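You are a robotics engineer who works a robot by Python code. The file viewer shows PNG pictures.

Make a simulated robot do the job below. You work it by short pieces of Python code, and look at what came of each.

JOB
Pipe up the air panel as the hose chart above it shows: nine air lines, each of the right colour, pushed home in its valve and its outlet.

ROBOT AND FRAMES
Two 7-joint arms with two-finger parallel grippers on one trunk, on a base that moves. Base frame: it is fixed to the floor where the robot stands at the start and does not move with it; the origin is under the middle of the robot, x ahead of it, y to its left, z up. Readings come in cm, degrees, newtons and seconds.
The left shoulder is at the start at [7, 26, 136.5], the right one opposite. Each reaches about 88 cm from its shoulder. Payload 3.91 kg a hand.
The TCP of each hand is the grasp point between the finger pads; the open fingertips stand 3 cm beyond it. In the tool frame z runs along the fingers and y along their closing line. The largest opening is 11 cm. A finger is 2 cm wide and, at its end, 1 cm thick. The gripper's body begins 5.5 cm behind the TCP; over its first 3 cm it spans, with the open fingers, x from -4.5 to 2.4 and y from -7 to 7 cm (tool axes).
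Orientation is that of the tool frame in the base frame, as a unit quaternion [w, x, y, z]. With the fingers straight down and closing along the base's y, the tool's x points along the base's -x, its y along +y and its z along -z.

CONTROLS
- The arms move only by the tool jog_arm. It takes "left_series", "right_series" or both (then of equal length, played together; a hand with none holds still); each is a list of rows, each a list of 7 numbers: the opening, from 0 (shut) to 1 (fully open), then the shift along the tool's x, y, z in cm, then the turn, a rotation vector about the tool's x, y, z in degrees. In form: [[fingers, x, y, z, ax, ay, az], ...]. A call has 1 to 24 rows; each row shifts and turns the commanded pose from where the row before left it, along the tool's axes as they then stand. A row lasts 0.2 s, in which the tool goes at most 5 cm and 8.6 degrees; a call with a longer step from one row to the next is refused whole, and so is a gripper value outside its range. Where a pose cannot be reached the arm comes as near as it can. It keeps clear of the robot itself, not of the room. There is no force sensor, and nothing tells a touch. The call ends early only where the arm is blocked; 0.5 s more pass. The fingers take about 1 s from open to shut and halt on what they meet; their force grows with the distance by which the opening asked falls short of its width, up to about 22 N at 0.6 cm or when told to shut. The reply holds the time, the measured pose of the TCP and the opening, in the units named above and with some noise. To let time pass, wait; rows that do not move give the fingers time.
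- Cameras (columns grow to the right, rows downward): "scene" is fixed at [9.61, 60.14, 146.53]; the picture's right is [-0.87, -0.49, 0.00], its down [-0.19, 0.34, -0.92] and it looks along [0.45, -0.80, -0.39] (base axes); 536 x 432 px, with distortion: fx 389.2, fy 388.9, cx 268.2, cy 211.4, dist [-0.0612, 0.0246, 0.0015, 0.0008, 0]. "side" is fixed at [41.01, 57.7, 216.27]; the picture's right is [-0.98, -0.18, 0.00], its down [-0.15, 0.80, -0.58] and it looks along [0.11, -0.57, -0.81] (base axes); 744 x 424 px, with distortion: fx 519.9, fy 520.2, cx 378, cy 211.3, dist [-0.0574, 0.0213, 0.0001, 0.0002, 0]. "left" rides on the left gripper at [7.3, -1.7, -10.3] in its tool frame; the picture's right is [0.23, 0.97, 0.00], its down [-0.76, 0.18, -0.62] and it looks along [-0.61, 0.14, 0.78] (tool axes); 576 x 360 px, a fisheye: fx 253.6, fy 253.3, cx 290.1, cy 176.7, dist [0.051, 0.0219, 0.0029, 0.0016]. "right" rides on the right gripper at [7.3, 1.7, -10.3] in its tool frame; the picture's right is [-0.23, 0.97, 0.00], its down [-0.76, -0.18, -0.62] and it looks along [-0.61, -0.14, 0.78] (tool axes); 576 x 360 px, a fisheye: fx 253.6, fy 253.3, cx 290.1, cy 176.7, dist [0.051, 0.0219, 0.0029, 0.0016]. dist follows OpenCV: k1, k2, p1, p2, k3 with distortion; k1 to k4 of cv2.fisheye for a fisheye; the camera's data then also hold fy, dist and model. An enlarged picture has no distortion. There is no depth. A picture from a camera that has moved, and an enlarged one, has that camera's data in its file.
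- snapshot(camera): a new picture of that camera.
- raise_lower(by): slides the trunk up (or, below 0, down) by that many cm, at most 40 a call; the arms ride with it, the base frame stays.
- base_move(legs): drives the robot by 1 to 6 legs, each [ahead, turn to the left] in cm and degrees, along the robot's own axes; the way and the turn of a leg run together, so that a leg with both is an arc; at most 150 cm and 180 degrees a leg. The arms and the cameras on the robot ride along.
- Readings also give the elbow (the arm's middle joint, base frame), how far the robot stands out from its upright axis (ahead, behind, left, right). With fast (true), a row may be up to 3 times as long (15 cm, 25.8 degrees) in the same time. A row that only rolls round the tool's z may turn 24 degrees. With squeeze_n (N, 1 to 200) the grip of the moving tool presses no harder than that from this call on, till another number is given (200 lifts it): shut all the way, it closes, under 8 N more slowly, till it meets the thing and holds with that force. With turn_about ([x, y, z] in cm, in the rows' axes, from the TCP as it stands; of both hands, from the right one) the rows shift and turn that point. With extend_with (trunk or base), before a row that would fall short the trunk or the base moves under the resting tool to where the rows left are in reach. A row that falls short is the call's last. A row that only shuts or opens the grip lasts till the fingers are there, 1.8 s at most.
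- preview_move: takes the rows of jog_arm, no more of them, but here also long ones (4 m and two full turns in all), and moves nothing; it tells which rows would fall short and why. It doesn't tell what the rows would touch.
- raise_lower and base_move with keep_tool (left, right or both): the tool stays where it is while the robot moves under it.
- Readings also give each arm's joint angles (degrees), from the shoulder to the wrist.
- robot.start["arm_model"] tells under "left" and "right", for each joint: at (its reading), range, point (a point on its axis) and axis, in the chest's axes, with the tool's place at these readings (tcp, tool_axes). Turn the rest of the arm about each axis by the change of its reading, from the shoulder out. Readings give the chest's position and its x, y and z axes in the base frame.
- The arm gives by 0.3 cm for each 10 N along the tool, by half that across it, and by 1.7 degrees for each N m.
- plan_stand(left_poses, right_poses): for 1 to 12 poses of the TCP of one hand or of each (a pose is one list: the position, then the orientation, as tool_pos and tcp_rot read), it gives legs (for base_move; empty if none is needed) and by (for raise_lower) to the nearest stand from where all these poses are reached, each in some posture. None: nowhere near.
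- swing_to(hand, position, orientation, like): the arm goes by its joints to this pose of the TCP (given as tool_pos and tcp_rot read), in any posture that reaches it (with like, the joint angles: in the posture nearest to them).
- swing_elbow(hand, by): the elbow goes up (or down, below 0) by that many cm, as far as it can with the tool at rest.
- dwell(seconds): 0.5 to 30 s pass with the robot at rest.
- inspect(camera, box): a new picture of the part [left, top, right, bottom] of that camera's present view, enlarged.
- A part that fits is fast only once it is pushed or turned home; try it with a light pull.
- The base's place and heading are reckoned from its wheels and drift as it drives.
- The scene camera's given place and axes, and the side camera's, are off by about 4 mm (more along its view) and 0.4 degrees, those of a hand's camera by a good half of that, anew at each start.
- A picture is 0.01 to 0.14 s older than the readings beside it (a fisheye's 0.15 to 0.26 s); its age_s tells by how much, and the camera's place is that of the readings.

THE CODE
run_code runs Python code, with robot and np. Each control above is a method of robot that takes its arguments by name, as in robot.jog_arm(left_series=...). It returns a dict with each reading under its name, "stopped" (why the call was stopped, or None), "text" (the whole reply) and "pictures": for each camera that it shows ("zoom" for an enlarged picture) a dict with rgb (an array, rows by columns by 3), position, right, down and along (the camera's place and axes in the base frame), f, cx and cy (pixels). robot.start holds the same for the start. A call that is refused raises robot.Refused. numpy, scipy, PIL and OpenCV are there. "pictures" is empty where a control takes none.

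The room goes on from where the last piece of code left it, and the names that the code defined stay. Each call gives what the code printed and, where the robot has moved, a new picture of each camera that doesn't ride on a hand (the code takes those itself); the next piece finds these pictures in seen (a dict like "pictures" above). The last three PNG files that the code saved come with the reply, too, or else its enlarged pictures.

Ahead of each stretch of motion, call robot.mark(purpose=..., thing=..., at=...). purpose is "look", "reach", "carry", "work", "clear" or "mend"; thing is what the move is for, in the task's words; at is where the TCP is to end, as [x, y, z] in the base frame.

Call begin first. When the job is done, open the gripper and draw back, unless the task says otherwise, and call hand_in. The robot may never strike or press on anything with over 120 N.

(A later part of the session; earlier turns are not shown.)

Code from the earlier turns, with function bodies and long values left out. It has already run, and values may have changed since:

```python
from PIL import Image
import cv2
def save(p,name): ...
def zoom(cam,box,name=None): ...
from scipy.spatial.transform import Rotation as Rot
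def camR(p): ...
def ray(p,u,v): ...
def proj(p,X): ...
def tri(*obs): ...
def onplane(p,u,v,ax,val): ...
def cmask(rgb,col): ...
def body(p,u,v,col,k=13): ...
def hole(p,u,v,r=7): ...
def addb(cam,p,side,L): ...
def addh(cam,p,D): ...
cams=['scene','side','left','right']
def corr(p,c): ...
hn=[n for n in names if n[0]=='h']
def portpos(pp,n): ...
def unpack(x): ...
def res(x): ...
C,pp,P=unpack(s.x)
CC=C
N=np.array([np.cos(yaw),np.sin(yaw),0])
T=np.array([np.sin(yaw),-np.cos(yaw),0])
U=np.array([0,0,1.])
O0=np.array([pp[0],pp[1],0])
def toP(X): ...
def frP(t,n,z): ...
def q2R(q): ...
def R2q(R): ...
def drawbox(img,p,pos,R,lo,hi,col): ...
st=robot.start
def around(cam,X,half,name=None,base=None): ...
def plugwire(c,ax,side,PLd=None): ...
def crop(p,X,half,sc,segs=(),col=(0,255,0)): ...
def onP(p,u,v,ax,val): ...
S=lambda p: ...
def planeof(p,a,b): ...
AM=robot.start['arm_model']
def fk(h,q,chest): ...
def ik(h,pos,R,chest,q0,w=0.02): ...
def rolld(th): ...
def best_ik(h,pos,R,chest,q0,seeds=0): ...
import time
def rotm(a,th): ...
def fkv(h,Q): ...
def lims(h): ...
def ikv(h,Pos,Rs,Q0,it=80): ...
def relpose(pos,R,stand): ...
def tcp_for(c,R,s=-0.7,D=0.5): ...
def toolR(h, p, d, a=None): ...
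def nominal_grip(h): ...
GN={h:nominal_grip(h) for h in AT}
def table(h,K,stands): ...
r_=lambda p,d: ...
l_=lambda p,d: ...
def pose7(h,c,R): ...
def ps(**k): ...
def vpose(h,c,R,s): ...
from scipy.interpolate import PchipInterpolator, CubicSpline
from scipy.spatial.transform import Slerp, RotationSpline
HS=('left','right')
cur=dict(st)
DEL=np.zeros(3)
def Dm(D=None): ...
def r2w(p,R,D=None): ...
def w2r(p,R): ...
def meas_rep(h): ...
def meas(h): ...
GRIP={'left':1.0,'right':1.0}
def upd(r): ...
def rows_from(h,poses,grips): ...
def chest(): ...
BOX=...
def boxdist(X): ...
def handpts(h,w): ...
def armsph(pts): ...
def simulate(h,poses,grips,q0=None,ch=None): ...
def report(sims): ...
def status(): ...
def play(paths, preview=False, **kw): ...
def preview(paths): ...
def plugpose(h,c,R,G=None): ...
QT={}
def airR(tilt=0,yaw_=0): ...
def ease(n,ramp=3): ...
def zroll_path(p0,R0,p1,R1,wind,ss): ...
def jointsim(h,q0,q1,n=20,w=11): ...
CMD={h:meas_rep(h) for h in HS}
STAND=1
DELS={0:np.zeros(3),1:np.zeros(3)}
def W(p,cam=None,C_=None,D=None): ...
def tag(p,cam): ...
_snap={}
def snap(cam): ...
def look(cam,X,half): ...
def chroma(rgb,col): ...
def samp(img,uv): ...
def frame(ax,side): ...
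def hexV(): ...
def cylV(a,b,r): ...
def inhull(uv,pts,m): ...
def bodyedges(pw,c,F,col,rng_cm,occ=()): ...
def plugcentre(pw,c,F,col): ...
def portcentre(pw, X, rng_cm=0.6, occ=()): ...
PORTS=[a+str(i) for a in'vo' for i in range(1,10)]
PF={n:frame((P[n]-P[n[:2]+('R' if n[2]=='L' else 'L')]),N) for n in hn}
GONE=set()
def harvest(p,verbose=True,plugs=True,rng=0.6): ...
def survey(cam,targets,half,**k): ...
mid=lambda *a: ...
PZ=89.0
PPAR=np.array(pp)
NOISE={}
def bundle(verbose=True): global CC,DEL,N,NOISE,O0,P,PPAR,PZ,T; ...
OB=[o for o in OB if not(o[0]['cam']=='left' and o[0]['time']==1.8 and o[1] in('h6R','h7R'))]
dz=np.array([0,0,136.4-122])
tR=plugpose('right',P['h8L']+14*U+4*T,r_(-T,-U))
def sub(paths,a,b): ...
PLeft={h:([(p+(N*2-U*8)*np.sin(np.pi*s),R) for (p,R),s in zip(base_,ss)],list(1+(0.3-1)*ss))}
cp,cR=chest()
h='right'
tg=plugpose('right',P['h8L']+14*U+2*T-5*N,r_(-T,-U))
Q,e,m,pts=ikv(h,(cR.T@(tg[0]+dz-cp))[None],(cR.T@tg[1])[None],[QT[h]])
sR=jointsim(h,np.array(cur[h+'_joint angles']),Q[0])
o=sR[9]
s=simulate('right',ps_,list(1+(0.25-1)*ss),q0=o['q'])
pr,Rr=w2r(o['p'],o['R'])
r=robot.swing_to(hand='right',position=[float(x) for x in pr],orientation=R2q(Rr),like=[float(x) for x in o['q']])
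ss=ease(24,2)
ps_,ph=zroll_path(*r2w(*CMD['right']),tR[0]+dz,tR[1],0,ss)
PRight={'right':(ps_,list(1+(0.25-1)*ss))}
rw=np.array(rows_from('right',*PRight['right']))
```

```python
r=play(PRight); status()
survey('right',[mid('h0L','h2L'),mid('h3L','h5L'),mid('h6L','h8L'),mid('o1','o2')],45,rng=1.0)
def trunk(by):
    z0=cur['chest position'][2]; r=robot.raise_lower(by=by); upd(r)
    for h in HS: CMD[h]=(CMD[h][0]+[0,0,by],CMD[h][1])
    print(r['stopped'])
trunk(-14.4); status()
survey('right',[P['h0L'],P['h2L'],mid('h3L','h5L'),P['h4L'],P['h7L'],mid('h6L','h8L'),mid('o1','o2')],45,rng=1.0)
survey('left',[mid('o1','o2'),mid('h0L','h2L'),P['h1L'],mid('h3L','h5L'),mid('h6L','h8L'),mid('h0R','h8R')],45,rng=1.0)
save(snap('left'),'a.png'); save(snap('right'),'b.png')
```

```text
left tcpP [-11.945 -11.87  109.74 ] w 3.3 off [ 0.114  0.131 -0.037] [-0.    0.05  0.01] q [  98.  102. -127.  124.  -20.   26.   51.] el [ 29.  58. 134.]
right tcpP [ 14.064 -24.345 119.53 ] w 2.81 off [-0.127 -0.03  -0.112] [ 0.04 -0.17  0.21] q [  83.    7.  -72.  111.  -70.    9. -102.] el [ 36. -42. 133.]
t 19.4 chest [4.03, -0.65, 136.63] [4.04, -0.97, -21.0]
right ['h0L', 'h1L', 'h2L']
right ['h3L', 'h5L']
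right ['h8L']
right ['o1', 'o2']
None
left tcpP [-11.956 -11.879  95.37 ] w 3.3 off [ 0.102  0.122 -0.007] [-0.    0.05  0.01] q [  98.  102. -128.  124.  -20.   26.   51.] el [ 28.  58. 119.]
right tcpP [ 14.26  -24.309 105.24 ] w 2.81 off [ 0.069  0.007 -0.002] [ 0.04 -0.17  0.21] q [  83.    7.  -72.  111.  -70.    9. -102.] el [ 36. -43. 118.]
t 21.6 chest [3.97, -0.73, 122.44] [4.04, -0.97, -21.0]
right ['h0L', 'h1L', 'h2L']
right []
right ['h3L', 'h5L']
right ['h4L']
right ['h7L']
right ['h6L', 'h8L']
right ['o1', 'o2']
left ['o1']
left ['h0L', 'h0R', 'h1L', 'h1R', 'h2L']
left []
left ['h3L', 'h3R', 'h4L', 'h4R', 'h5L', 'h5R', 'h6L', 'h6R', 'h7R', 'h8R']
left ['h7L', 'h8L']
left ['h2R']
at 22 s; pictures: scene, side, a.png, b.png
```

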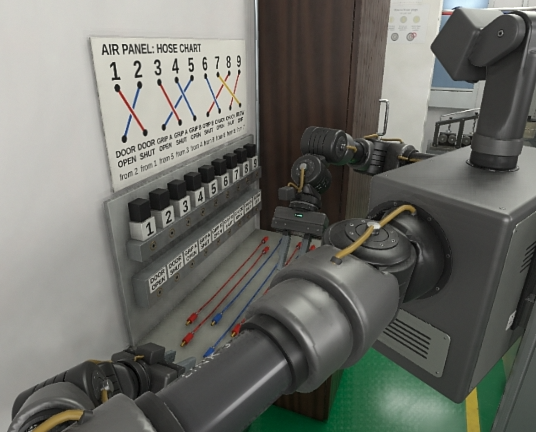

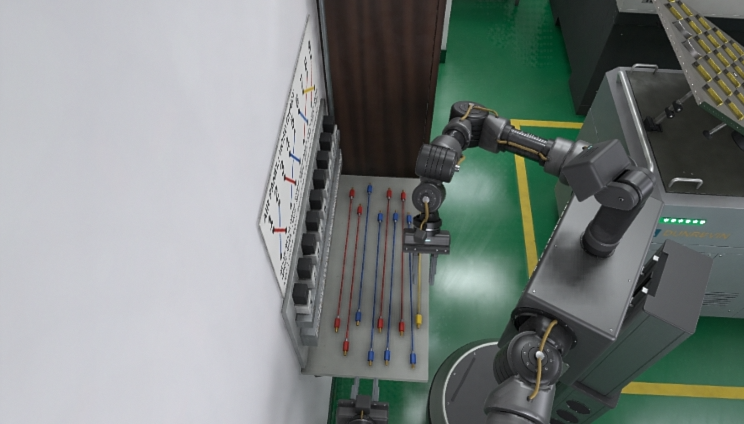

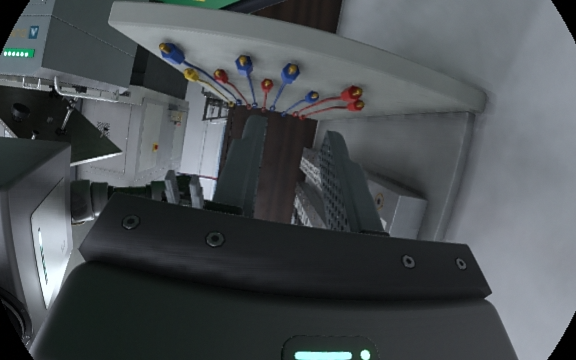

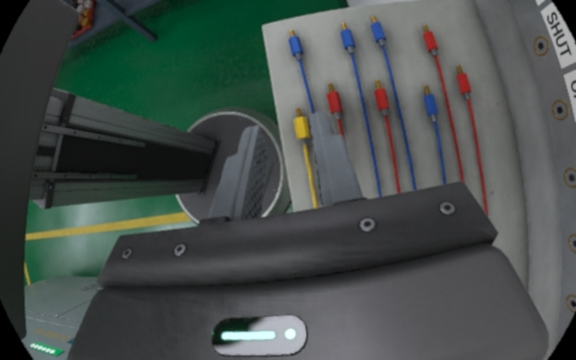

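```python
import inspect as _i
from scipy.sparse import lil_matrix
def bundle(verbose=True,nfev=10):
    global CC,P,PPAR,PZ,N,T,O0,DEL,NOISE,SD
    pics=[]
    for o in OB:
        if not any(o[0] is q for q in pics): pics.append(o[0])
    keys=sorted({(p['cam'],p['time']) for p in pics if p['cam'] in HS}); ns=max(DELS)
    grp=[(p,[o[1] for o in OB if o[0] is p],np.array([o[2] for o in OB if o[0] is p])) for p in pics]
    nb=31+2*len(hn); nk=nb+3*ns
    x=np.r_[np.concatenate([CC[c] for c in cams]),PPAR,PZ,np.concatenate([P[n][:2] for n in hn]),np.concatenate([DELS[i] for i in range(1,ns+1)]),np.concatenate([NOISE.get(k,np.zeros(6)) for k in keys])]; x0=x.copy()
    def pt(x,n): return np.r_[x[31+2*hn.index(n):33+2*hn.index(n)],x[30]] if n[0]=='h' else portpos(x[24:30],n)
    def one(x,g):
        p,nm,uv=g; cam=p['cam']; c=x[6*cams.index(cam):6*cams.index(cam)+6]; D=np.zeros(3)
        if cam in HS:
            k=keys.index((cam,p['time'])); c=c+x[nk+6*k:nk+6*k+6]
            if p['stand']: D=x[nb+3*(p['stand']-1):nb+3*p['stand']]
        pw=W(p,C_={cam:c},D=D); X=np.array([pt(x,n) for n in nm]); px=pw['f']/((X-pw['position'])@pw['along'])
        sg=np.array([np.hypot(0.25,q*(0.015 if n[0]=='h' else 0.007)) for n,q in zip(nm,px)])
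        return ((np.atleast_2d(proj(pw,X))-uv)/sg[:,None]).ravel()
    def deps(g):
        p,nm,uv=g; cam=p['cam']; d=list(range(6*cams.index(cam),6*cams.index(cam)+6))
        if any(n[0]!='h' for n in nm): d+=list(range(24,30))
        if any(n[0]=='h' for n in nm): d+=[30]
        for n in set(nm):
            if n[0]=='h': d+=[31+2*hn.index(n),32+2*hn.index(n)]
        if cam in HS and p['stand']: d+=list(range(nb+3*(p['stand']-1),nb+3*p['stand']))
        return d
    n=len(x); Pr=[];b=[]
    def prior(co,val,s):
        r=np.zeros(n)
        for i,c in co: r[i]=c/s
        Pr.append(r); b.append(val/s)
    for i,c in enumerate(cams):
        for j,s in enumerate(np.array([.3,.3,.6,.3,.3,.3])*(1 if c in('scene','side') else .55)): prior([(6*i+j,1)],0,s)
    prior([(27,1)],6.2,0.003); prior([(28,1),(29,-1)],11,0.006)
    for i in range(ns):
        for j in range(3): prior([(nb+3*i+j,1)]+([(nb+3*i-3+j,-1)] if i else []),0,0.5)
    for k in range(len(keys)):
        for j,s in enumerate([.04,.04,.04,.07,.07,.07]): prior([(nk+6*k+j,1)],0,s)
    for i in range(31,nb): prior([(i,1)],x0[i],2)
    Pr=np.array(Pr); b=np.array(b)
    for it in range(nfev):
        H=Pr.T@Pr; gv=Pr.T@(Pr@x-b); allr=[]
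        for g in grp:
            r=one(x,g); d=deps(g); J=np.zeros((len(r),n))
            for i in d:
                e=1e-6 if i==26 else 1e-4; x2=x.copy(); x2[i]+=e; J[:,i]=(one(x2,g)-r)/e
            cam=g[0]['cam']
            if cam in HS:
                k=keys.index((cam,g[0]['time'])); J[:,nk+6*k:nk+6*k+6]=J[:,6*cams.index(cam):6*cams.index(cam)+6]
            w=np.repeat(1/(1+(r.reshape(-1,2)**2).sum(1)/(8 if it>1 else 200)),2); H+=J.T@(J*w[:,None]); gv+=J.T@(w*r); allr.append(r)
        dx=-np.linalg.solve(H,gv); x=x+dx
        if it>2 and np.abs(dx).max()<2e-3: break
    CC={c:x[6*i:6*i+6] for i,c in enumerate(cams)}; PPAR=x[24:30]; PZ=x[30]
    for m in hn+PORTS: P[m]=pt(x,m)
    for i in range(1,ns+1): DELS[i]=x[nb+3*(i-1):nb+3*i]
    DEL=DELS[STAND]; NOISE={k:x[nk+6*i:nk+6*i+6] for i,k in enumerate(keys)}
    yw=PPAR[2]; N=np.array([np.cos(yw),np.sin(yw),0]); T=np.array([np.sin(yw),-np.cos(yw),0]); O0=np.array([PPAR[0],PPAR[1],0])
    SD=sd=np.sqrt(np.diag(np.linalg.inv(H))); bad=[]
    for g,r in zip(grp,allr):
        for m,e in zip(g[1],r.reshape(-1,2)):
            if np.linalg.norm(e)>5: bad.append((g[0],m,e))
    if verbose:
        print('outliers',[(p['cam'],p['time'],m,int(np.linalg.norm(e))) for p,m,e in bad])
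        print('it',it,'median',np.median(np.abs(np.concatenate(allr))).round(2),'panel',PPAR,np.degrees(yw).round(2),'PZ',PZ.round(3),'sd',sd[24:31],'DEL',DEL)
        if verbose>1:
            for i,c in enumerate(cams): print(c,CC[c],'sd',sd[6*i:6*i+6])
            print('noise rms',np.sqrt(np.mean(np.array(list(NOISE.values()))**2,0)))
    return bad
t0=time.time(); bad=bundle(2); print(time.time()-t0)
for k,v in NOISE.items(): print(k,v)
for n in hn: print(n,toP(P[n]))
def dls(h,Pos,Rs,q,it=6,wl=1.0):
    lo,hi=np.array(AM[h]['range'],float).T; q=np.array(q,float)
    for k in range(it):
        p,R,pts,axs=[a[0] for a in fkv(h,q[None])]
        e=np.r_[Pos-p,Rot.from_matrix(Rs@R.T).as_rotvec()*30]; J=np.c_[np.cross(axs,p-pts),axs*30].T
        g=wl*(np.clip(1-(q-lo)/15,0,None)**2-np.clip(1-(hi-q)/15,0,None)**2)*0.03
        Jp=J.T@np.linalg.inv(J@J.T+0.3*np.eye(6)); dq=Jp@e+(np.eye(7)-Jp@J)@g
        q=np.clip(q+np.degrees(dq),lo,hi)
    p,R,pts,axs=[a[0] for a in fkv(h,q[None])]
    return q,np.linalg.norm(np.r_[Pos-p,Rot.from_matrix(Rs@R.T).as_rotvec()*30]),np.minimum(q-lo,hi-q).min(),pts
cp,cR=chest(); cp=cp+dz
for h,pa,q in(('right',PRight,[43,75,-28,124,-57,28,37]),('left',PLeft,[145.9,-1.7,-123.9,98.4,-45.1,50.3,-166.4])):
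    for i,(p,R) in enumerate(pa[h][0]):
        q,e,m,pts=dls(h,cR.T@(p-cp),cR.T@R,q)
        if i in(19,len(pa[h][0])-1): print(h,i,q.round(),e.round(2))
```

```text
outliers []
it 3 median 0.33 panel [ 63.746  11.876   0.12    6.198 110.107  99.109] 6.85 PZ 88.774 sd [0.046 0.048 0.001 0.002 0.027 0.026 0.026] DEL [ 0.028 -0.382 -0.313]
scene [-0.379 -0.276  0.834  0.11  -0.253 -0.001] sd [0.086 0.045 0.057 0.017 0.051 0.03 ]
side [-0.115 -0.154  0.31  -0.117  0.171  0.131] sd [0.174 0.164 0.09  0.059 0.066 0.064]
left [-0.297 -0.121  0.344 -0.101  0.114  0.116] sd [0.031 0.029 0.029 0.034 0.041 0.037]
right [-0.05   0.172  0.01  -0.205  0.369  0.051] sd [0.035 0.032 0.031 0.039 0.044 0.039]
noise rms [0.06  0.057 0.049 0.035 0.053 0.069]
2.001163959503174
('left', 0.0) [ 0.02  -0.101  0.03  -0.038 -0.065 -0.038]
('left', 1.8) [-0.16   0.048 -0.032  0.01   0.016  0.044]
('left', 6.3) [-0.002  0.074  0.04  -0.031  0.098 -0.014]
('left', 11.0) [ 0.066 -0.052 -0.065  0.003 -0.024  0.001]
('left', 21.6) [ 0.058  0.024  0.032  0.037 -0.004  0.028]
('right', 0.0) [ 0.013  0.006  0.072 -0.038 -0.071  0.005]
('right', 1.8) [-0.036 -0.021  0.031  0.021 -0.004 -0.058]
('right', 13.8) [ 0.019  0.09   0.011 -0.071  0.076  0.181]
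('right', 19.4) [-0.014 -0.03  -0.093  0.031  0.056 -0.069]
('right', 21.6) [ 0.014 -0.034 -0.021  0.021  0.009 -0.051]
h0L [ 6.139 -3.021 88.774]
h0R [48.717 -2.982 88.774]
h1L [-0.004 -5.875 88.774]
h1R [42.575 -5.896 88.774]
h2L [ 8.273 -8.354 88.774]
h2R [50.852 -8.339 88.774]
h3L [ -2.163 -12.395  88.774]
h3R [ 40.4   -12.207  88.774]
h4L [  6.741 -14.266  88.774]
h4R [ 49.326 -14.438  88.774]
h5L [ -1.759 -16.473  88.774]
h5R [ 40.798 -16.76   88.774]
h6L [  6.173 -19.861  88.774]
h6R [ 48.73  -18.794  88.774]
h7L [ -2.16  -23.011  88.774]
h7R [ 40.35  -20.829  88.774]
h8L [  8.462 -24.231  88.774]
h8R [ 51.04  -24.218  88.774]
right 19 [ 78.  16. -64. 120. -74.   7. -78.] 0.0
right 23 [  81.    7.  -70.  111.  -72.    8. -103.] 0.0
left 19 [ 119.   50. -132.  138.  -35.  -11.  -43.] 0.0
left 39 [ 108.  103. -134.  124.  -24.   25.   50.] 0.0
at 22 s; pictures: none, as the robot has not moved
```

```python
def simulate(h,poses,grips,q0=None,ch=None):
    cp,cR=ch or chest(); q=np.array(cur[h+'_joint angles'] if q0 is None else q0,float); out=[]
    for (p,R),g in zip(poses,grips):
        q,e,m,pts=dls(h,cR.T@(p-cp),cR.T@R,q)
        hp=handpts(h,max(g*11,1.3)); H=np.c_[hp[:,:3]@R.T+p,hp[:,3]]; A=armsph(pts@cR.T+cp)
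        out.append(dict(q=q,e=e,m=m,H=H,A=A,el=cR@pts[3]+cp))
    return out
BOX['shelf']=([-7,-26.9,86.6],[56.1,4,PZ-0.65])
def cmdw(h): return r2w(*CMD[h])
def curve(h,wps,G=None,start=None,knots=None):
    # wps: list of (tcp pos,R); the tool point G follows a smooth curve through them
    G=GN[h][0] if G is None else G; L=[start or cmdw(h)]+list(wps); X=np.array([p+R@G for p,R in L]); Rs=Rot.from_matrix([R for p,R in L])
    if knots is None:
        d=np.maximum(np.linalg.norm(np.diff(X,axis=0),axis=1)/4,np.degrees((Rs[:-1].inv()*Rs[1:]).magnitude())/8)+1e-4; k=np.r_[0,np.cumsum(d)]; k/=k[-1]
    else: k=np.array(knots,float)
    fx=PchipInterpolator(k,X,axis=0); sl=Slerp(k,Rs)
    def f(s):
        s=float(np.clip(s,0,1)); R=sl(s).as_matrix(); return fx(s)-R@G,R
    return f
def timed(fs,grips,v=3.2,w=7.8,nmin=2,ramp=3):
    # fs: {hand:curve}; grips: {hand:[(s,value),...]} or a number
    n=nmin
    while True:
        ss=ease(n,min(ramp,max(1,n/2))); out={}; ok=True
        for h,f in fs.items():
            ps_=[f(s) for s in ss]; g=grips.get(h,GRIP[h])
            gg=[float(g)]*n if np.isscalar(g) else list(np.interp(ss,[a for a,b in g],[b for a,b in g]))
            L=[f(0)]+ps_
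            if max(np.linalg.norm(a[0]-b[0]) for a,b in zip(L,L[1:]))>v or max(np.degrees(Rot.from_matrix(a[1].T@b[1]).magnitude()) for a,b in zip(L,L[1:]))>w: ok=False; break
            out[h]=(ps_,gg)
        if ok: return out
        n+=1
def check(paths,pv=True):
    n=len(next(iter(paths.values()))[0]); sims={}
    for h in HS:
        sims[h]=simulate(h,*paths[h]) if h in paths else simulate(h,[cmdw(h)],[GRIP[h]])*n
    print('rows',n); report(sims)
    return preview(paths) if pv else None
GRIP['right']=0.25
def shelfpose(n,up=0,dn=0,dt=0,c=None,ax=None):
    c=P[n] if c is None else c; ax=PF[n][:,0] if ax is None else ax
    return plugpose('right',c+up*U+dn*N+dt*T,r_(ax,-U))
PF={n:frame((P[n]-P[n[:2]+('R' if n[2]=='L' else 'L')]),N) for n in hn}
pa=timed({'right':curve('right',[shelfpose('h8L',1.6,-0.55)])},{'right':3.0/11},v=2.5)
if check(pa): play(pa); status()
def fingerwire(h,w=None,pose=None):
    p,R=pose or meas(h); w=cur[h+'_width'] if w is None else w; segs=[]
    for s in(-1,1):
        c=np.array([[x,s*y,z] for x in(-1,1) for y in(w/2,w/2+1) for z in(0,3)])@R.T+p
        segs+=[(c[i],c[j]) for i in range(8) for j in range(i+1,8) if bin(i^j).count('1')==1]
    return segs
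def view(cam,X,halfcm,segs=(),size=500,p=None,col=(0,255,0)):
    if p is None:
        p0=W(snap(cam)); d=np.linalg.norm(X-p0['position']); p=look(cam,X,max(12,halfcm*p0['f']/d*1.1))
    if p is None: return np.zeros((size,size,3),np.uint8)
    pw=W(p); half=halfcm*pw['f']/((X-pw['position'])@pw['along']); return cv2.resize(crop(pw,X,half,size/2/half,segs,col),(size,size))
def sheet(imgs,name,per=3):
    while len(imgs)%per: imgs=imgs+[np.zeros_like(imgs[0])]
    Image.fromarray(np.vstack([np.hstack(imgs[i:i+per]) for i in range(0,len(imgs),per)])).save(name)
X=P['h8L']+0.8*U; sg=fingerwire('right')+plugwire(P['h8L'],PF['h8L'][:,0],N)
sheet([view(c,X,3.2) for c in('right','left','side')]+[view(c,X,3.2,sg) for c in('right','left','side')],'a.png')
```

```text
rows 8
left err 0.00 margin 19 q_end [  98.  102. -128.  123.  -20.   26.   50.] el [ 29.  58. 120.] {}
right err 0.00 margin 15 q_end [  70.    4.  -82.  105.  -63.   -3. -114.] el [ 35. -40. 110.] {'Hshelf': (1.77, 7)}
arm-arm 18.9 at 7
preview: every row is in reach
left tcpP [-12.523 -11.947  95.21 ] w 3.3 off [ 0.054  0.057 -0.167] [-0.    0.05  0.01] q [  98.  102. -128.  124.  -20.   26.   50.] el [ 28.  58. 119.]
right tcpP [ 10.049 -24.57   92.76 ] w 3.01 off [-0.108  0.21  -0.075] [ 0.04 -0.17  0.18] q [  70.    4.  -82.  105.  -63.   -3. -114.] el [ 35. -39. 110.]
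t 23.6 chest [4.0, -0.72, 122.43] [4.04, -0.97, -21.0]
at 24 s; pictures: scene, side, a.png
```

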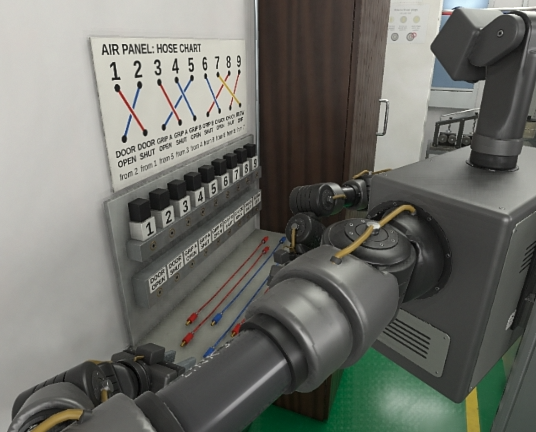

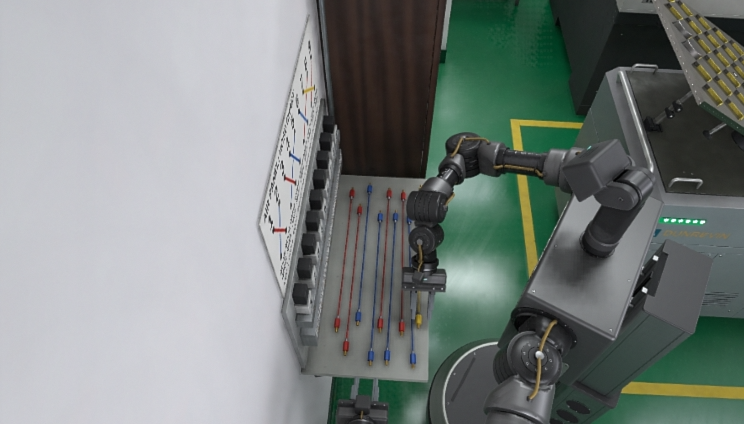

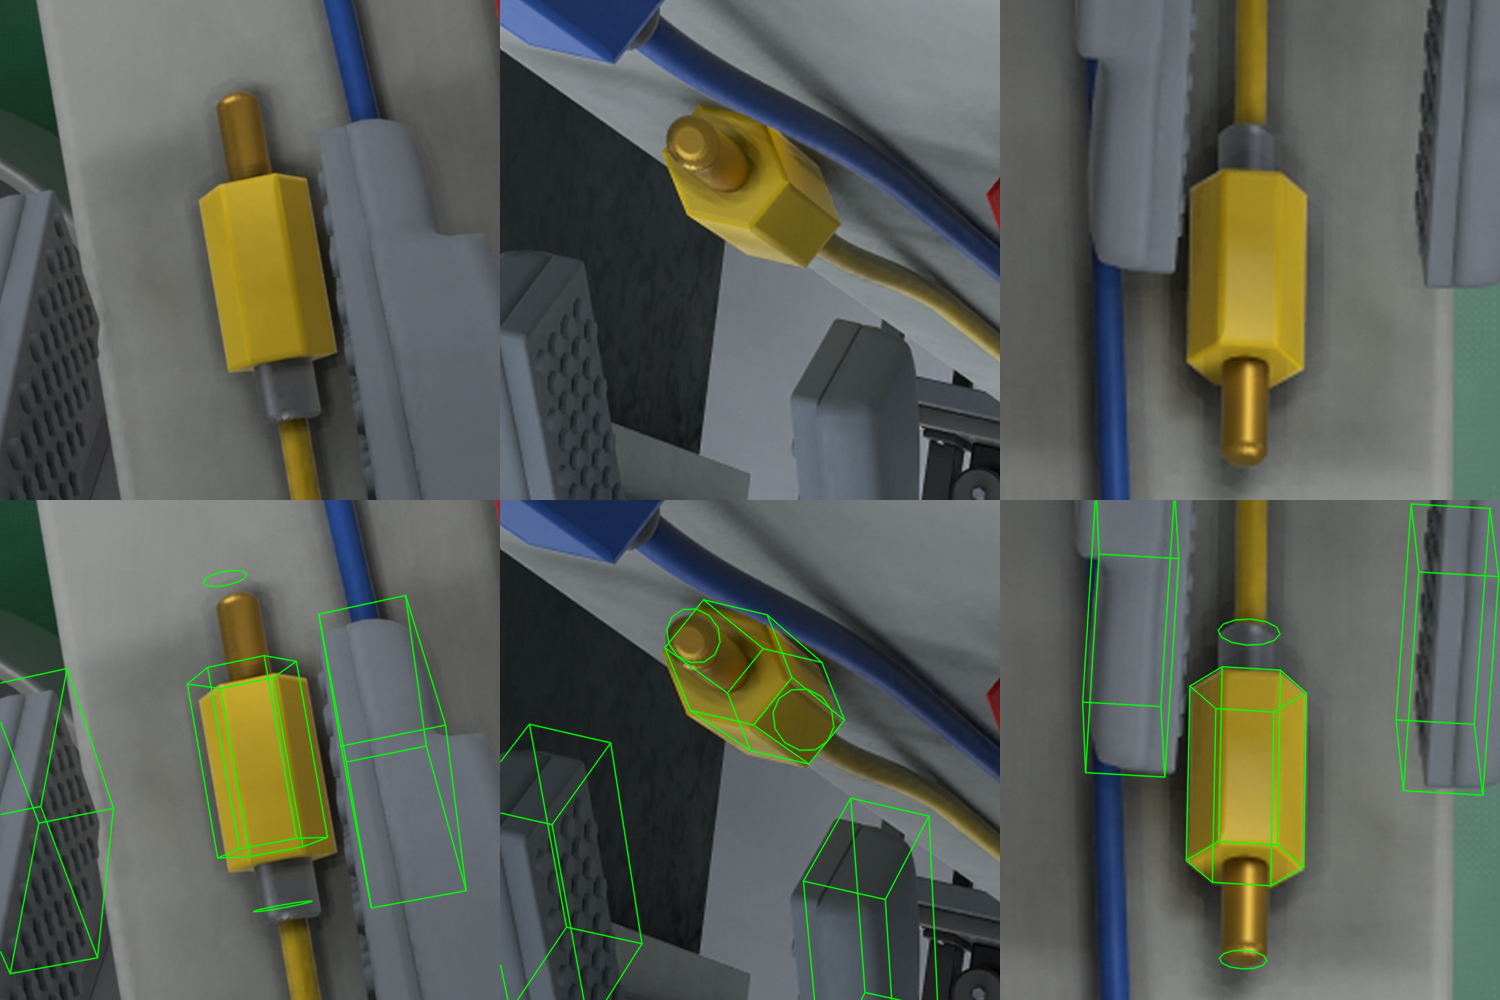

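```python
for i in range(4):
    r=robot.snapshot(camera='right'); print([k for k in r.keys()], r.get('right_tool_pos'), r['pictures']['right']['position'], r['pictures']['right']['along'], r['pictures']['right']['age_s'])
r=robot.preview_move(right_series=[[0.27,0,0,0.1,0,0,0]]); print(r.keys(), r.get('right_tool_pos'))
print(cur['right_tool_pos'],cur['right_tcp_rot'],CMD['right'][0],R2q(CMD['right'][1]))
p=snap('right'); pos,R=meas_rep('right'); print(R.T@(p['position']-pos), camR(p)@R)
p=snap('left'); pos,R=meas_rep('left'); print(R.T@(p['position']-pos), camR(p)@R)
for h in HS:
    p=st['pictures'][h]; pos=np.array(st[h+'_tool_pos']); R=q2R(st[h+'_tcp_rot']); print(R.T@(p['position']-pos), camR(p)@R)
save(snap('right'),'a.png')
```

```text
['stopped', 'text', 'taken', 'pictures'] None [ 42.22  -1.59 105.28] [-0.142  0.017 -0.99 ] 0.219
['stopped', 'text', 'taken', 'pictures'] None [ 42.22  -1.59 105.28] [-0.142  0.017 -0.99 ] 0.219
['stopped', 'text', 'taken', 'pictures'] None [ 42.22  -1.59 105.28] [-0.142  0.017 -0.99 ] 0.219
['stopped', 'text', 'taken', 'pictures'] None [ 42.22  -1.59 105.28] [-0.142  0.017 -0.99 ] 0.219
dict_keys(['stopped', 'text', 'every row is in reach', 'pictures']) None
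[40.46, -0.73, 92.76] [-0.256, 0.62, 0.706, 0.227] [40.264 -0.862 92.835] [-0.2565145085947929, 0.6215501116349023, 0.7047678201266921, 0.2262257397399397]
[  7.221   1.674 -10.278] [[-0.226  0.974  0.   ]
 [-0.76  -0.176 -0.626]
 [-0.61  -0.142  0.78 ]]
[  7.135  -1.653 -10.367] [[ 0.228  0.974  0.001]
 [-0.761  0.179 -0.623]
 [-0.607  0.141  0.782]]
[  7.16  -1.81 -10.42] [[ 0.226  0.974 -0.001]
 [-0.763  0.176 -0.622]
 [-0.606  0.142  0.783]]
[  7.356   1.795 -10.216] [[-0.23   0.973  0.002]
 [-0.76  -0.178 -0.625]
 [-0.608 -0.145  0.781]]
at 24 s; pictures: scene, side, a.png
```

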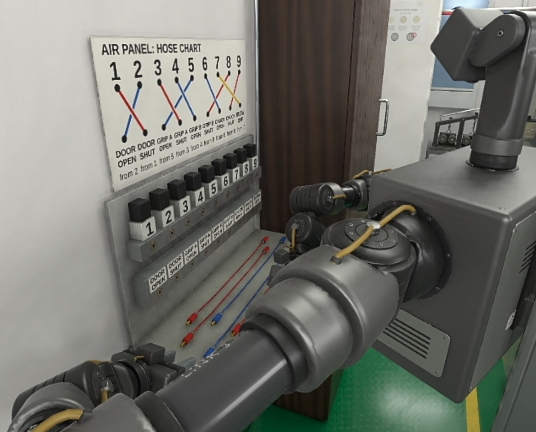

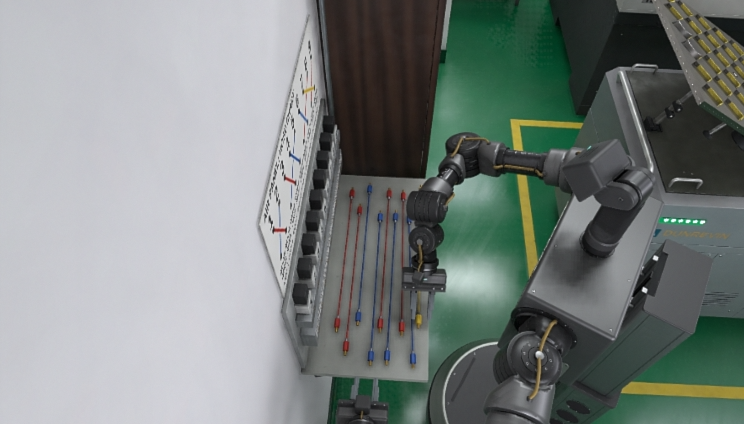

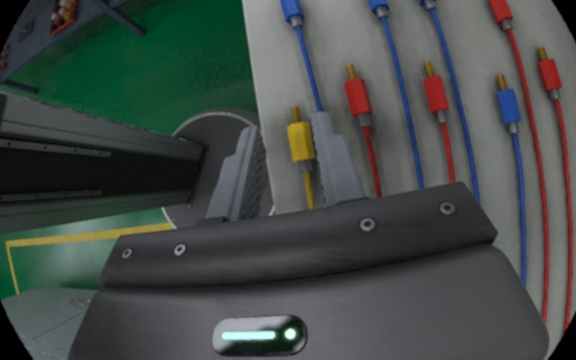

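```python
def mount(h):
    s=1 if h=='right' else -1; al=np.array([-0.608,-s*0.142,0.781]); al/=np.linalg.norm(al); rt=np.array([-s*0.2275,0.9738,0]); rt-=al*(rt@al); rt/=np.linalg.norm(rt)
    return np.array([7.28,s*1.7,-10.3]),np.array([rt,np.cross(al,rt),al])
def toolfromcam(p,refined=True):
    # tool pose (reported frame) from a hand picture, using the bundle's per-pose correction
    h=p['cam']; q=corr(p,NOISE.get((h,p['time']),np.zeros(6))) if refined else p; m,M=mount(h); R=camR(q).T@M; return np.array(q['position'])-R@m,R
survey('right',[P['h8L'],P['h6L'],P['h4L'],P['h2L'],P['h7L'],P['h5L'],P['h0L']],40)
survey('left',[P['h7L'],P['h5L'],P['h3L'],P['h1L'],P['h8L'],P['o1']],30)
bundle(1)
for h in HS:
    for rf in(False,True):
        p,R=toolfromcam(snap(h),rf); d=p-CMD[h][0]; print(h,rf,np.array([d@T,d@N,d[2]]),np.degrees(Rot.from_matrix(R@CMD[h][1].T).as_rotvec()))
save(snap('right'),'a.png')
```

```text
right ['h8L']
right ['h6L']
right ['h4L']
right ['h2L']
right ['h7L']
right ['h0L', 'h1L', 'h3L']
left ['h7L', 'h8L']
left ['h4L', 'h5L', 'h6L']
left ['h3L']
left ['h0L', 'h1L']
left []
left ['o1']
outliers []
it 3 median 0.34 panel [ 63.725  11.859   0.119   6.199 110.08   99.081] 6.84 PZ 88.74 sd [0.045 0.047 0.001 0.002 0.025 0.024 0.024] DEL [-0.001 -0.377 -0.324]
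left False [ 0.066  0.096 -0.022] [ 0.046  0.136 -0.04 ]
left True [ 0.078  0.12  -0.055] [ 0.088  0.108 -0.03 ]
right False [-0.052  0.186 -0.132] [-0.061 -0.198  0.257]
right True [-0.179  0.131 -0.014] [ 0.059 -0.191  0.299]
at 24 s; pictures: a.png
```

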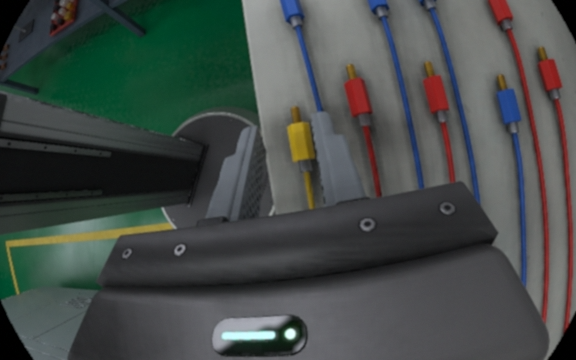

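```python
def fuse(h,p,R,ap,ar):
    pc,Rc=CMD[h]; CMD[h]=(pc+ap*(p-pc),Rot.from_rotvec(ar*Rot.from_matrix(R@Rc.T).as_rotvec()).as_matrix()@Rc)
for h in HS:
    fuse(h,*toolfromcam(snap(h)),0.85,0.8); fuse(h,*meas_rep(h),0.15,0.4)
def seq(h,L):
    return {h:([a for a,b in L],[b/11 for a,b in L])}
robot.mark(purpose='reach',thing='yellow air line, first plug',at=[float(x) for x in w2r(*shelfpose('h8L',0,-0.55))[0]])
L=[(shelfpose('h8L',1.1,-0.55),3.0),(shelfpose('h8L',0.55,-0.55),3.0),(shelfpose('h8L',0.38,-0.55),2.6),(shelfpose('h8L',0.38,-0.55),2.0),(shelfpose('h8L',0.38,-0.55),2.0),(shelfpose('h8L',0.3,-0.55),2.0),(shelfpose('h8L',0.1,-0.55),2.0),(shelfpose('h8L',-0.03,-0.55),2.0)]
play(seq('right',L)); status()
X=P['h8L']+0.3*U-0.5*N; sg=fingerwire('right',pose=cmdw('right'))
sheet([view(c,X,3.2) for c in('right','left','side')]+[view(c,X,3.2,sg) for c in('right','left','side')],'a.png')
```

```text
left tcpP [-12.543 -11.948  95.21 ] w 3.3 off [-0.01  -0.038 -0.103] [-0.04 -0.02  0.02] q [  98.  102. -128.  124.  -20.   26.   50.] el [ 28.  58. 119.]
right tcpP [ 10.196 -24.926  91.24 ] w 2.0 off [ 0.039 -0.143  0.069] [-0.15 -0.1  -0.06] q [  68.    4.  -83.  104.  -62.   -5. -116.] el [ 34. -40. 109.]
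t 26.1 chest [4.0, -0.72, 122.43] [4.04, -0.97, -21.0]
at 26 s; pictures: scene, side, a.png
```

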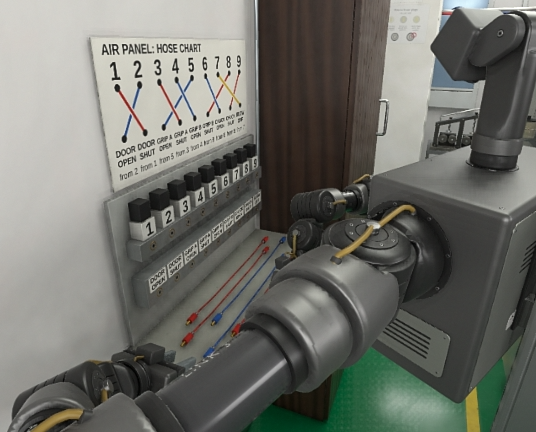

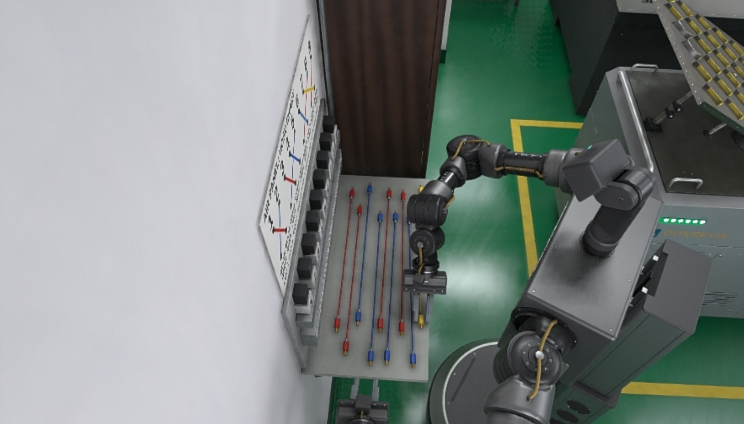

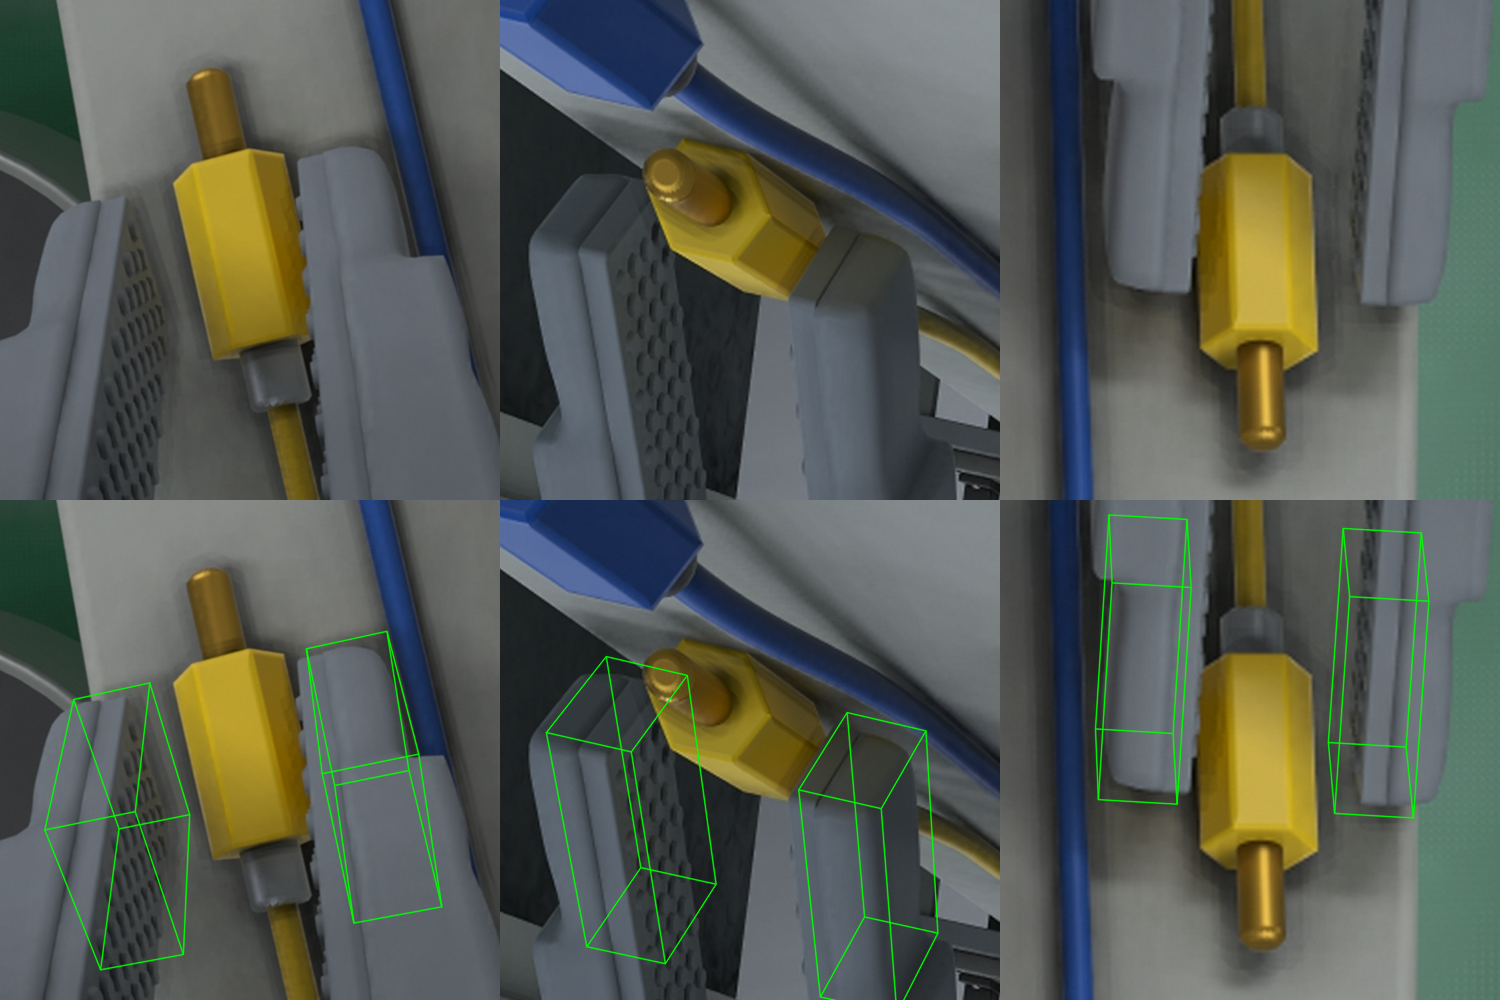

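```python
fuse('right',*meas_rep('right'),0.4,0.5)
pg=shelfpose('h8L',-0.1,-0.55)
play(seq('right',[(pg,1.6)]+[(pg,0)])); status()
GONE.add('h8')
X=P['h8L']+0.3*U-0.55*N; sg=fingerwire('right',pose=cmdw('right'))
sheet([view(c,X,3.2) for c in('right','left','side')],'a.png')
```

```text
left tcpP [-12.546 -11.968  95.22 ] w 3.3 off [-0.012 -0.058 -0.093] [-0.15 -0.06  0.13] q [  98.  102. -128.  124.  -20.   26.   50.] el [ 28.  58. 119.]
right tcpP [ 10.222 -24.798  91.16 ] w 1.4 off [ 0.065 -0.015  0.059] [ 0.46  0.04 -0.11] q [  68.    4.  -83.  104.  -62.   -4. -116.] el [ 34. -40. 109.]
t 26.8 chest [3.98, -0.72, 122.44] [4.04, -0.97, -21.0]
at 27 s; pictures: scene, side, a.png
```

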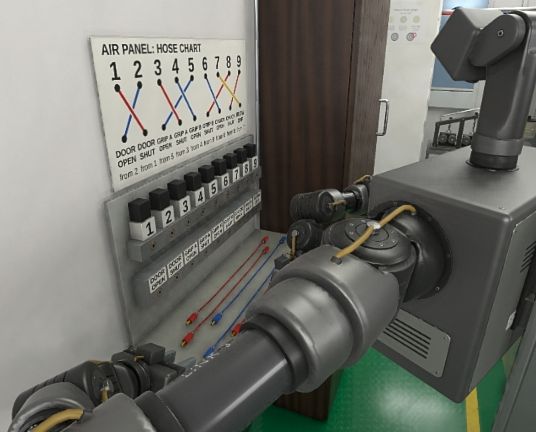

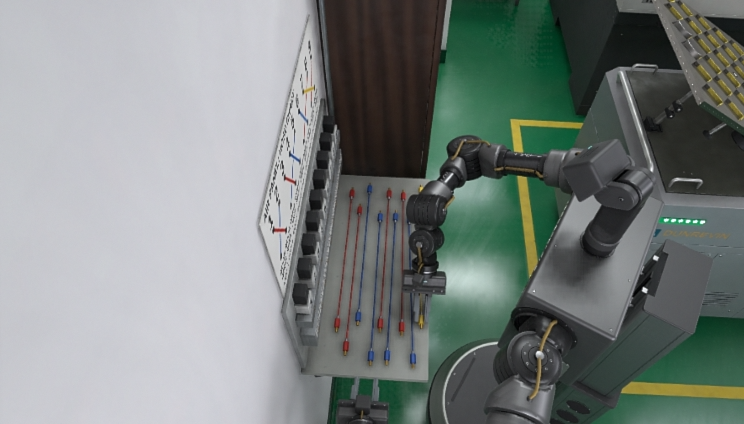

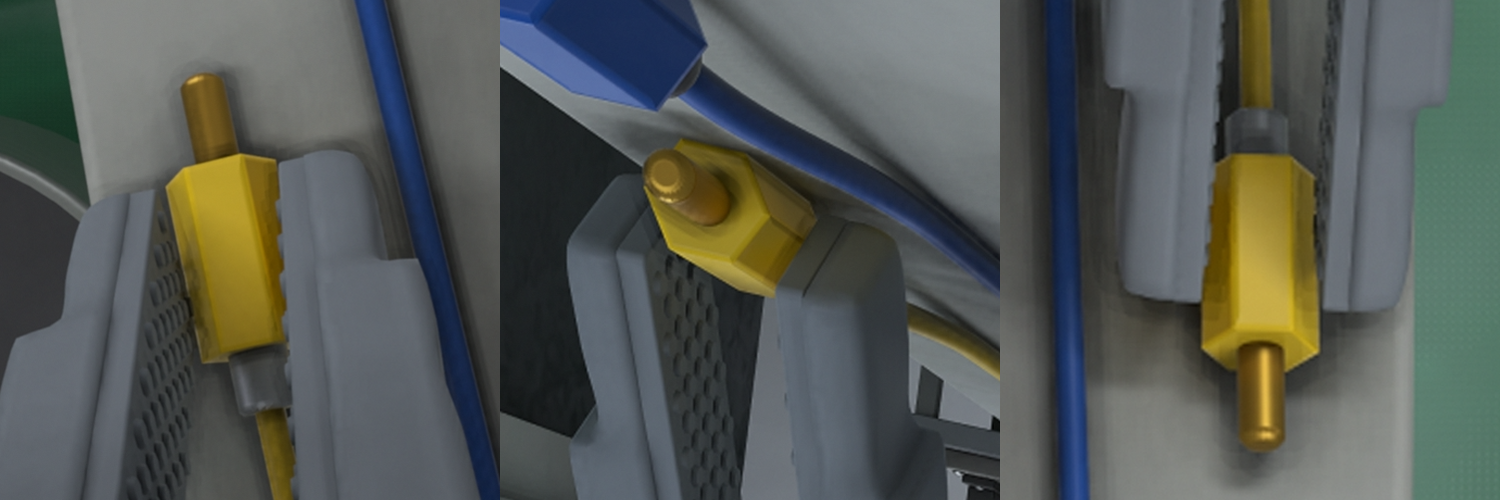

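```python
Rg=r_(-T,-U)
def rp(t,n,z,R=None): return plugpose('right',frP(t,n,z),Rg if R is None else R)
def lp(t,n,z,R): return plugpose('left',frP(t,n,z),R)
wps=[rp(8.5+9*(H/42)**2,-24.6,PZ+H) for H in(3,12,24,34,42)]
pa=timed({'right':curve('right',wps)},{'right':0},v=2.8,ramp=4)
robot.mark(purpose='carry',thing='yellow air line',at=[float(x) for x in w2r(*wps[-1])[0]])
if check(pa): play(pa); status()
save(snap('left'),'a.png'); save(snap('right'),'b.png')
```

```text
rows 20
left err 0.00 margin 19 q_end [  98.  101. -128.  123.  -19.   26.   50.] el [ 29.  58. 120.] {'Hshelf': (5.93, 0)}
right err 0.00 margin 8 q_end [ 117.   12.  -64.   93.  -75.   45. -100.] el [ 30. -44. 141.] {'Hshelf': (0.44, 0)}
arm-arm 19.0 at 3
preview: every row is in reach
left tcpP [-12.522 -11.941  95.24 ] w 3.3 off [ 0.011 -0.031 -0.073] [-0.15 -0.06  0.13] q [  99.  102. -128.  124.  -20.   26.   51.] el [ 28.  58. 120.]
right tcpP [ 19.231 -24.57  133.13 ] w 1.4 off [ 0.036  0.03  -0.071] [ 0.17  0.1  -0.06] q [119.  13. -68.  94. -70.  48. -98.] el [ 29. -44. 141.]
t 31.1 chest [4.0, -0.6, 121.97] [4.04, -0.97, -21.0]
at 32 s; pictures: scene, side, a.png, b.png
```

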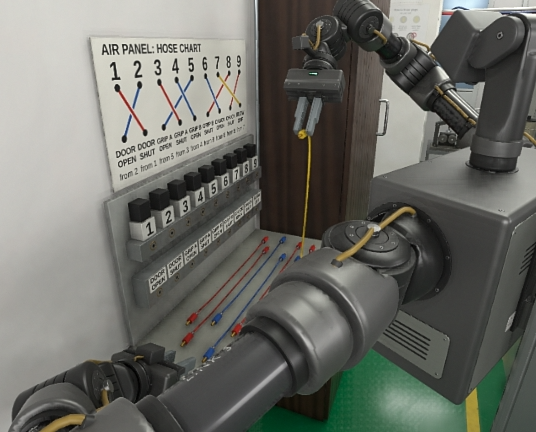

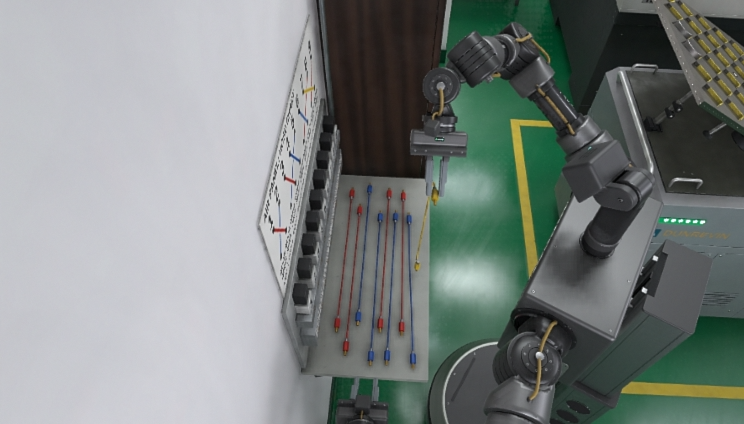

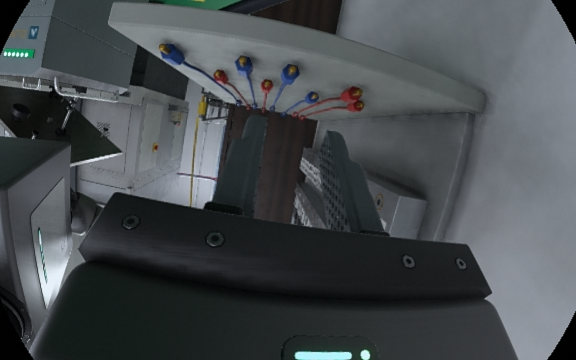

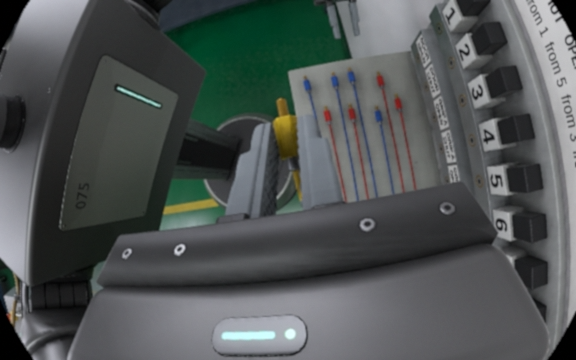

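```python
_snap.clear()
p,R=cmdw('right'); Xh=p+R@GN['right'][0]
X,e=tri((W(snap('side')),417,265),(W(snap('left')),203,106)); print(toP(X),e)
sg=plugwire(Xh,-T,N)
sheet([view(c,Xh,3.2) for c in('right','scene','side')]+[view(c,X,4) for c in('left','right','side')],'a.png')
```

```text
[ 22.717 -24.375  91.942] [1.053 1.053]
at 35 s; pictures: a.png
```

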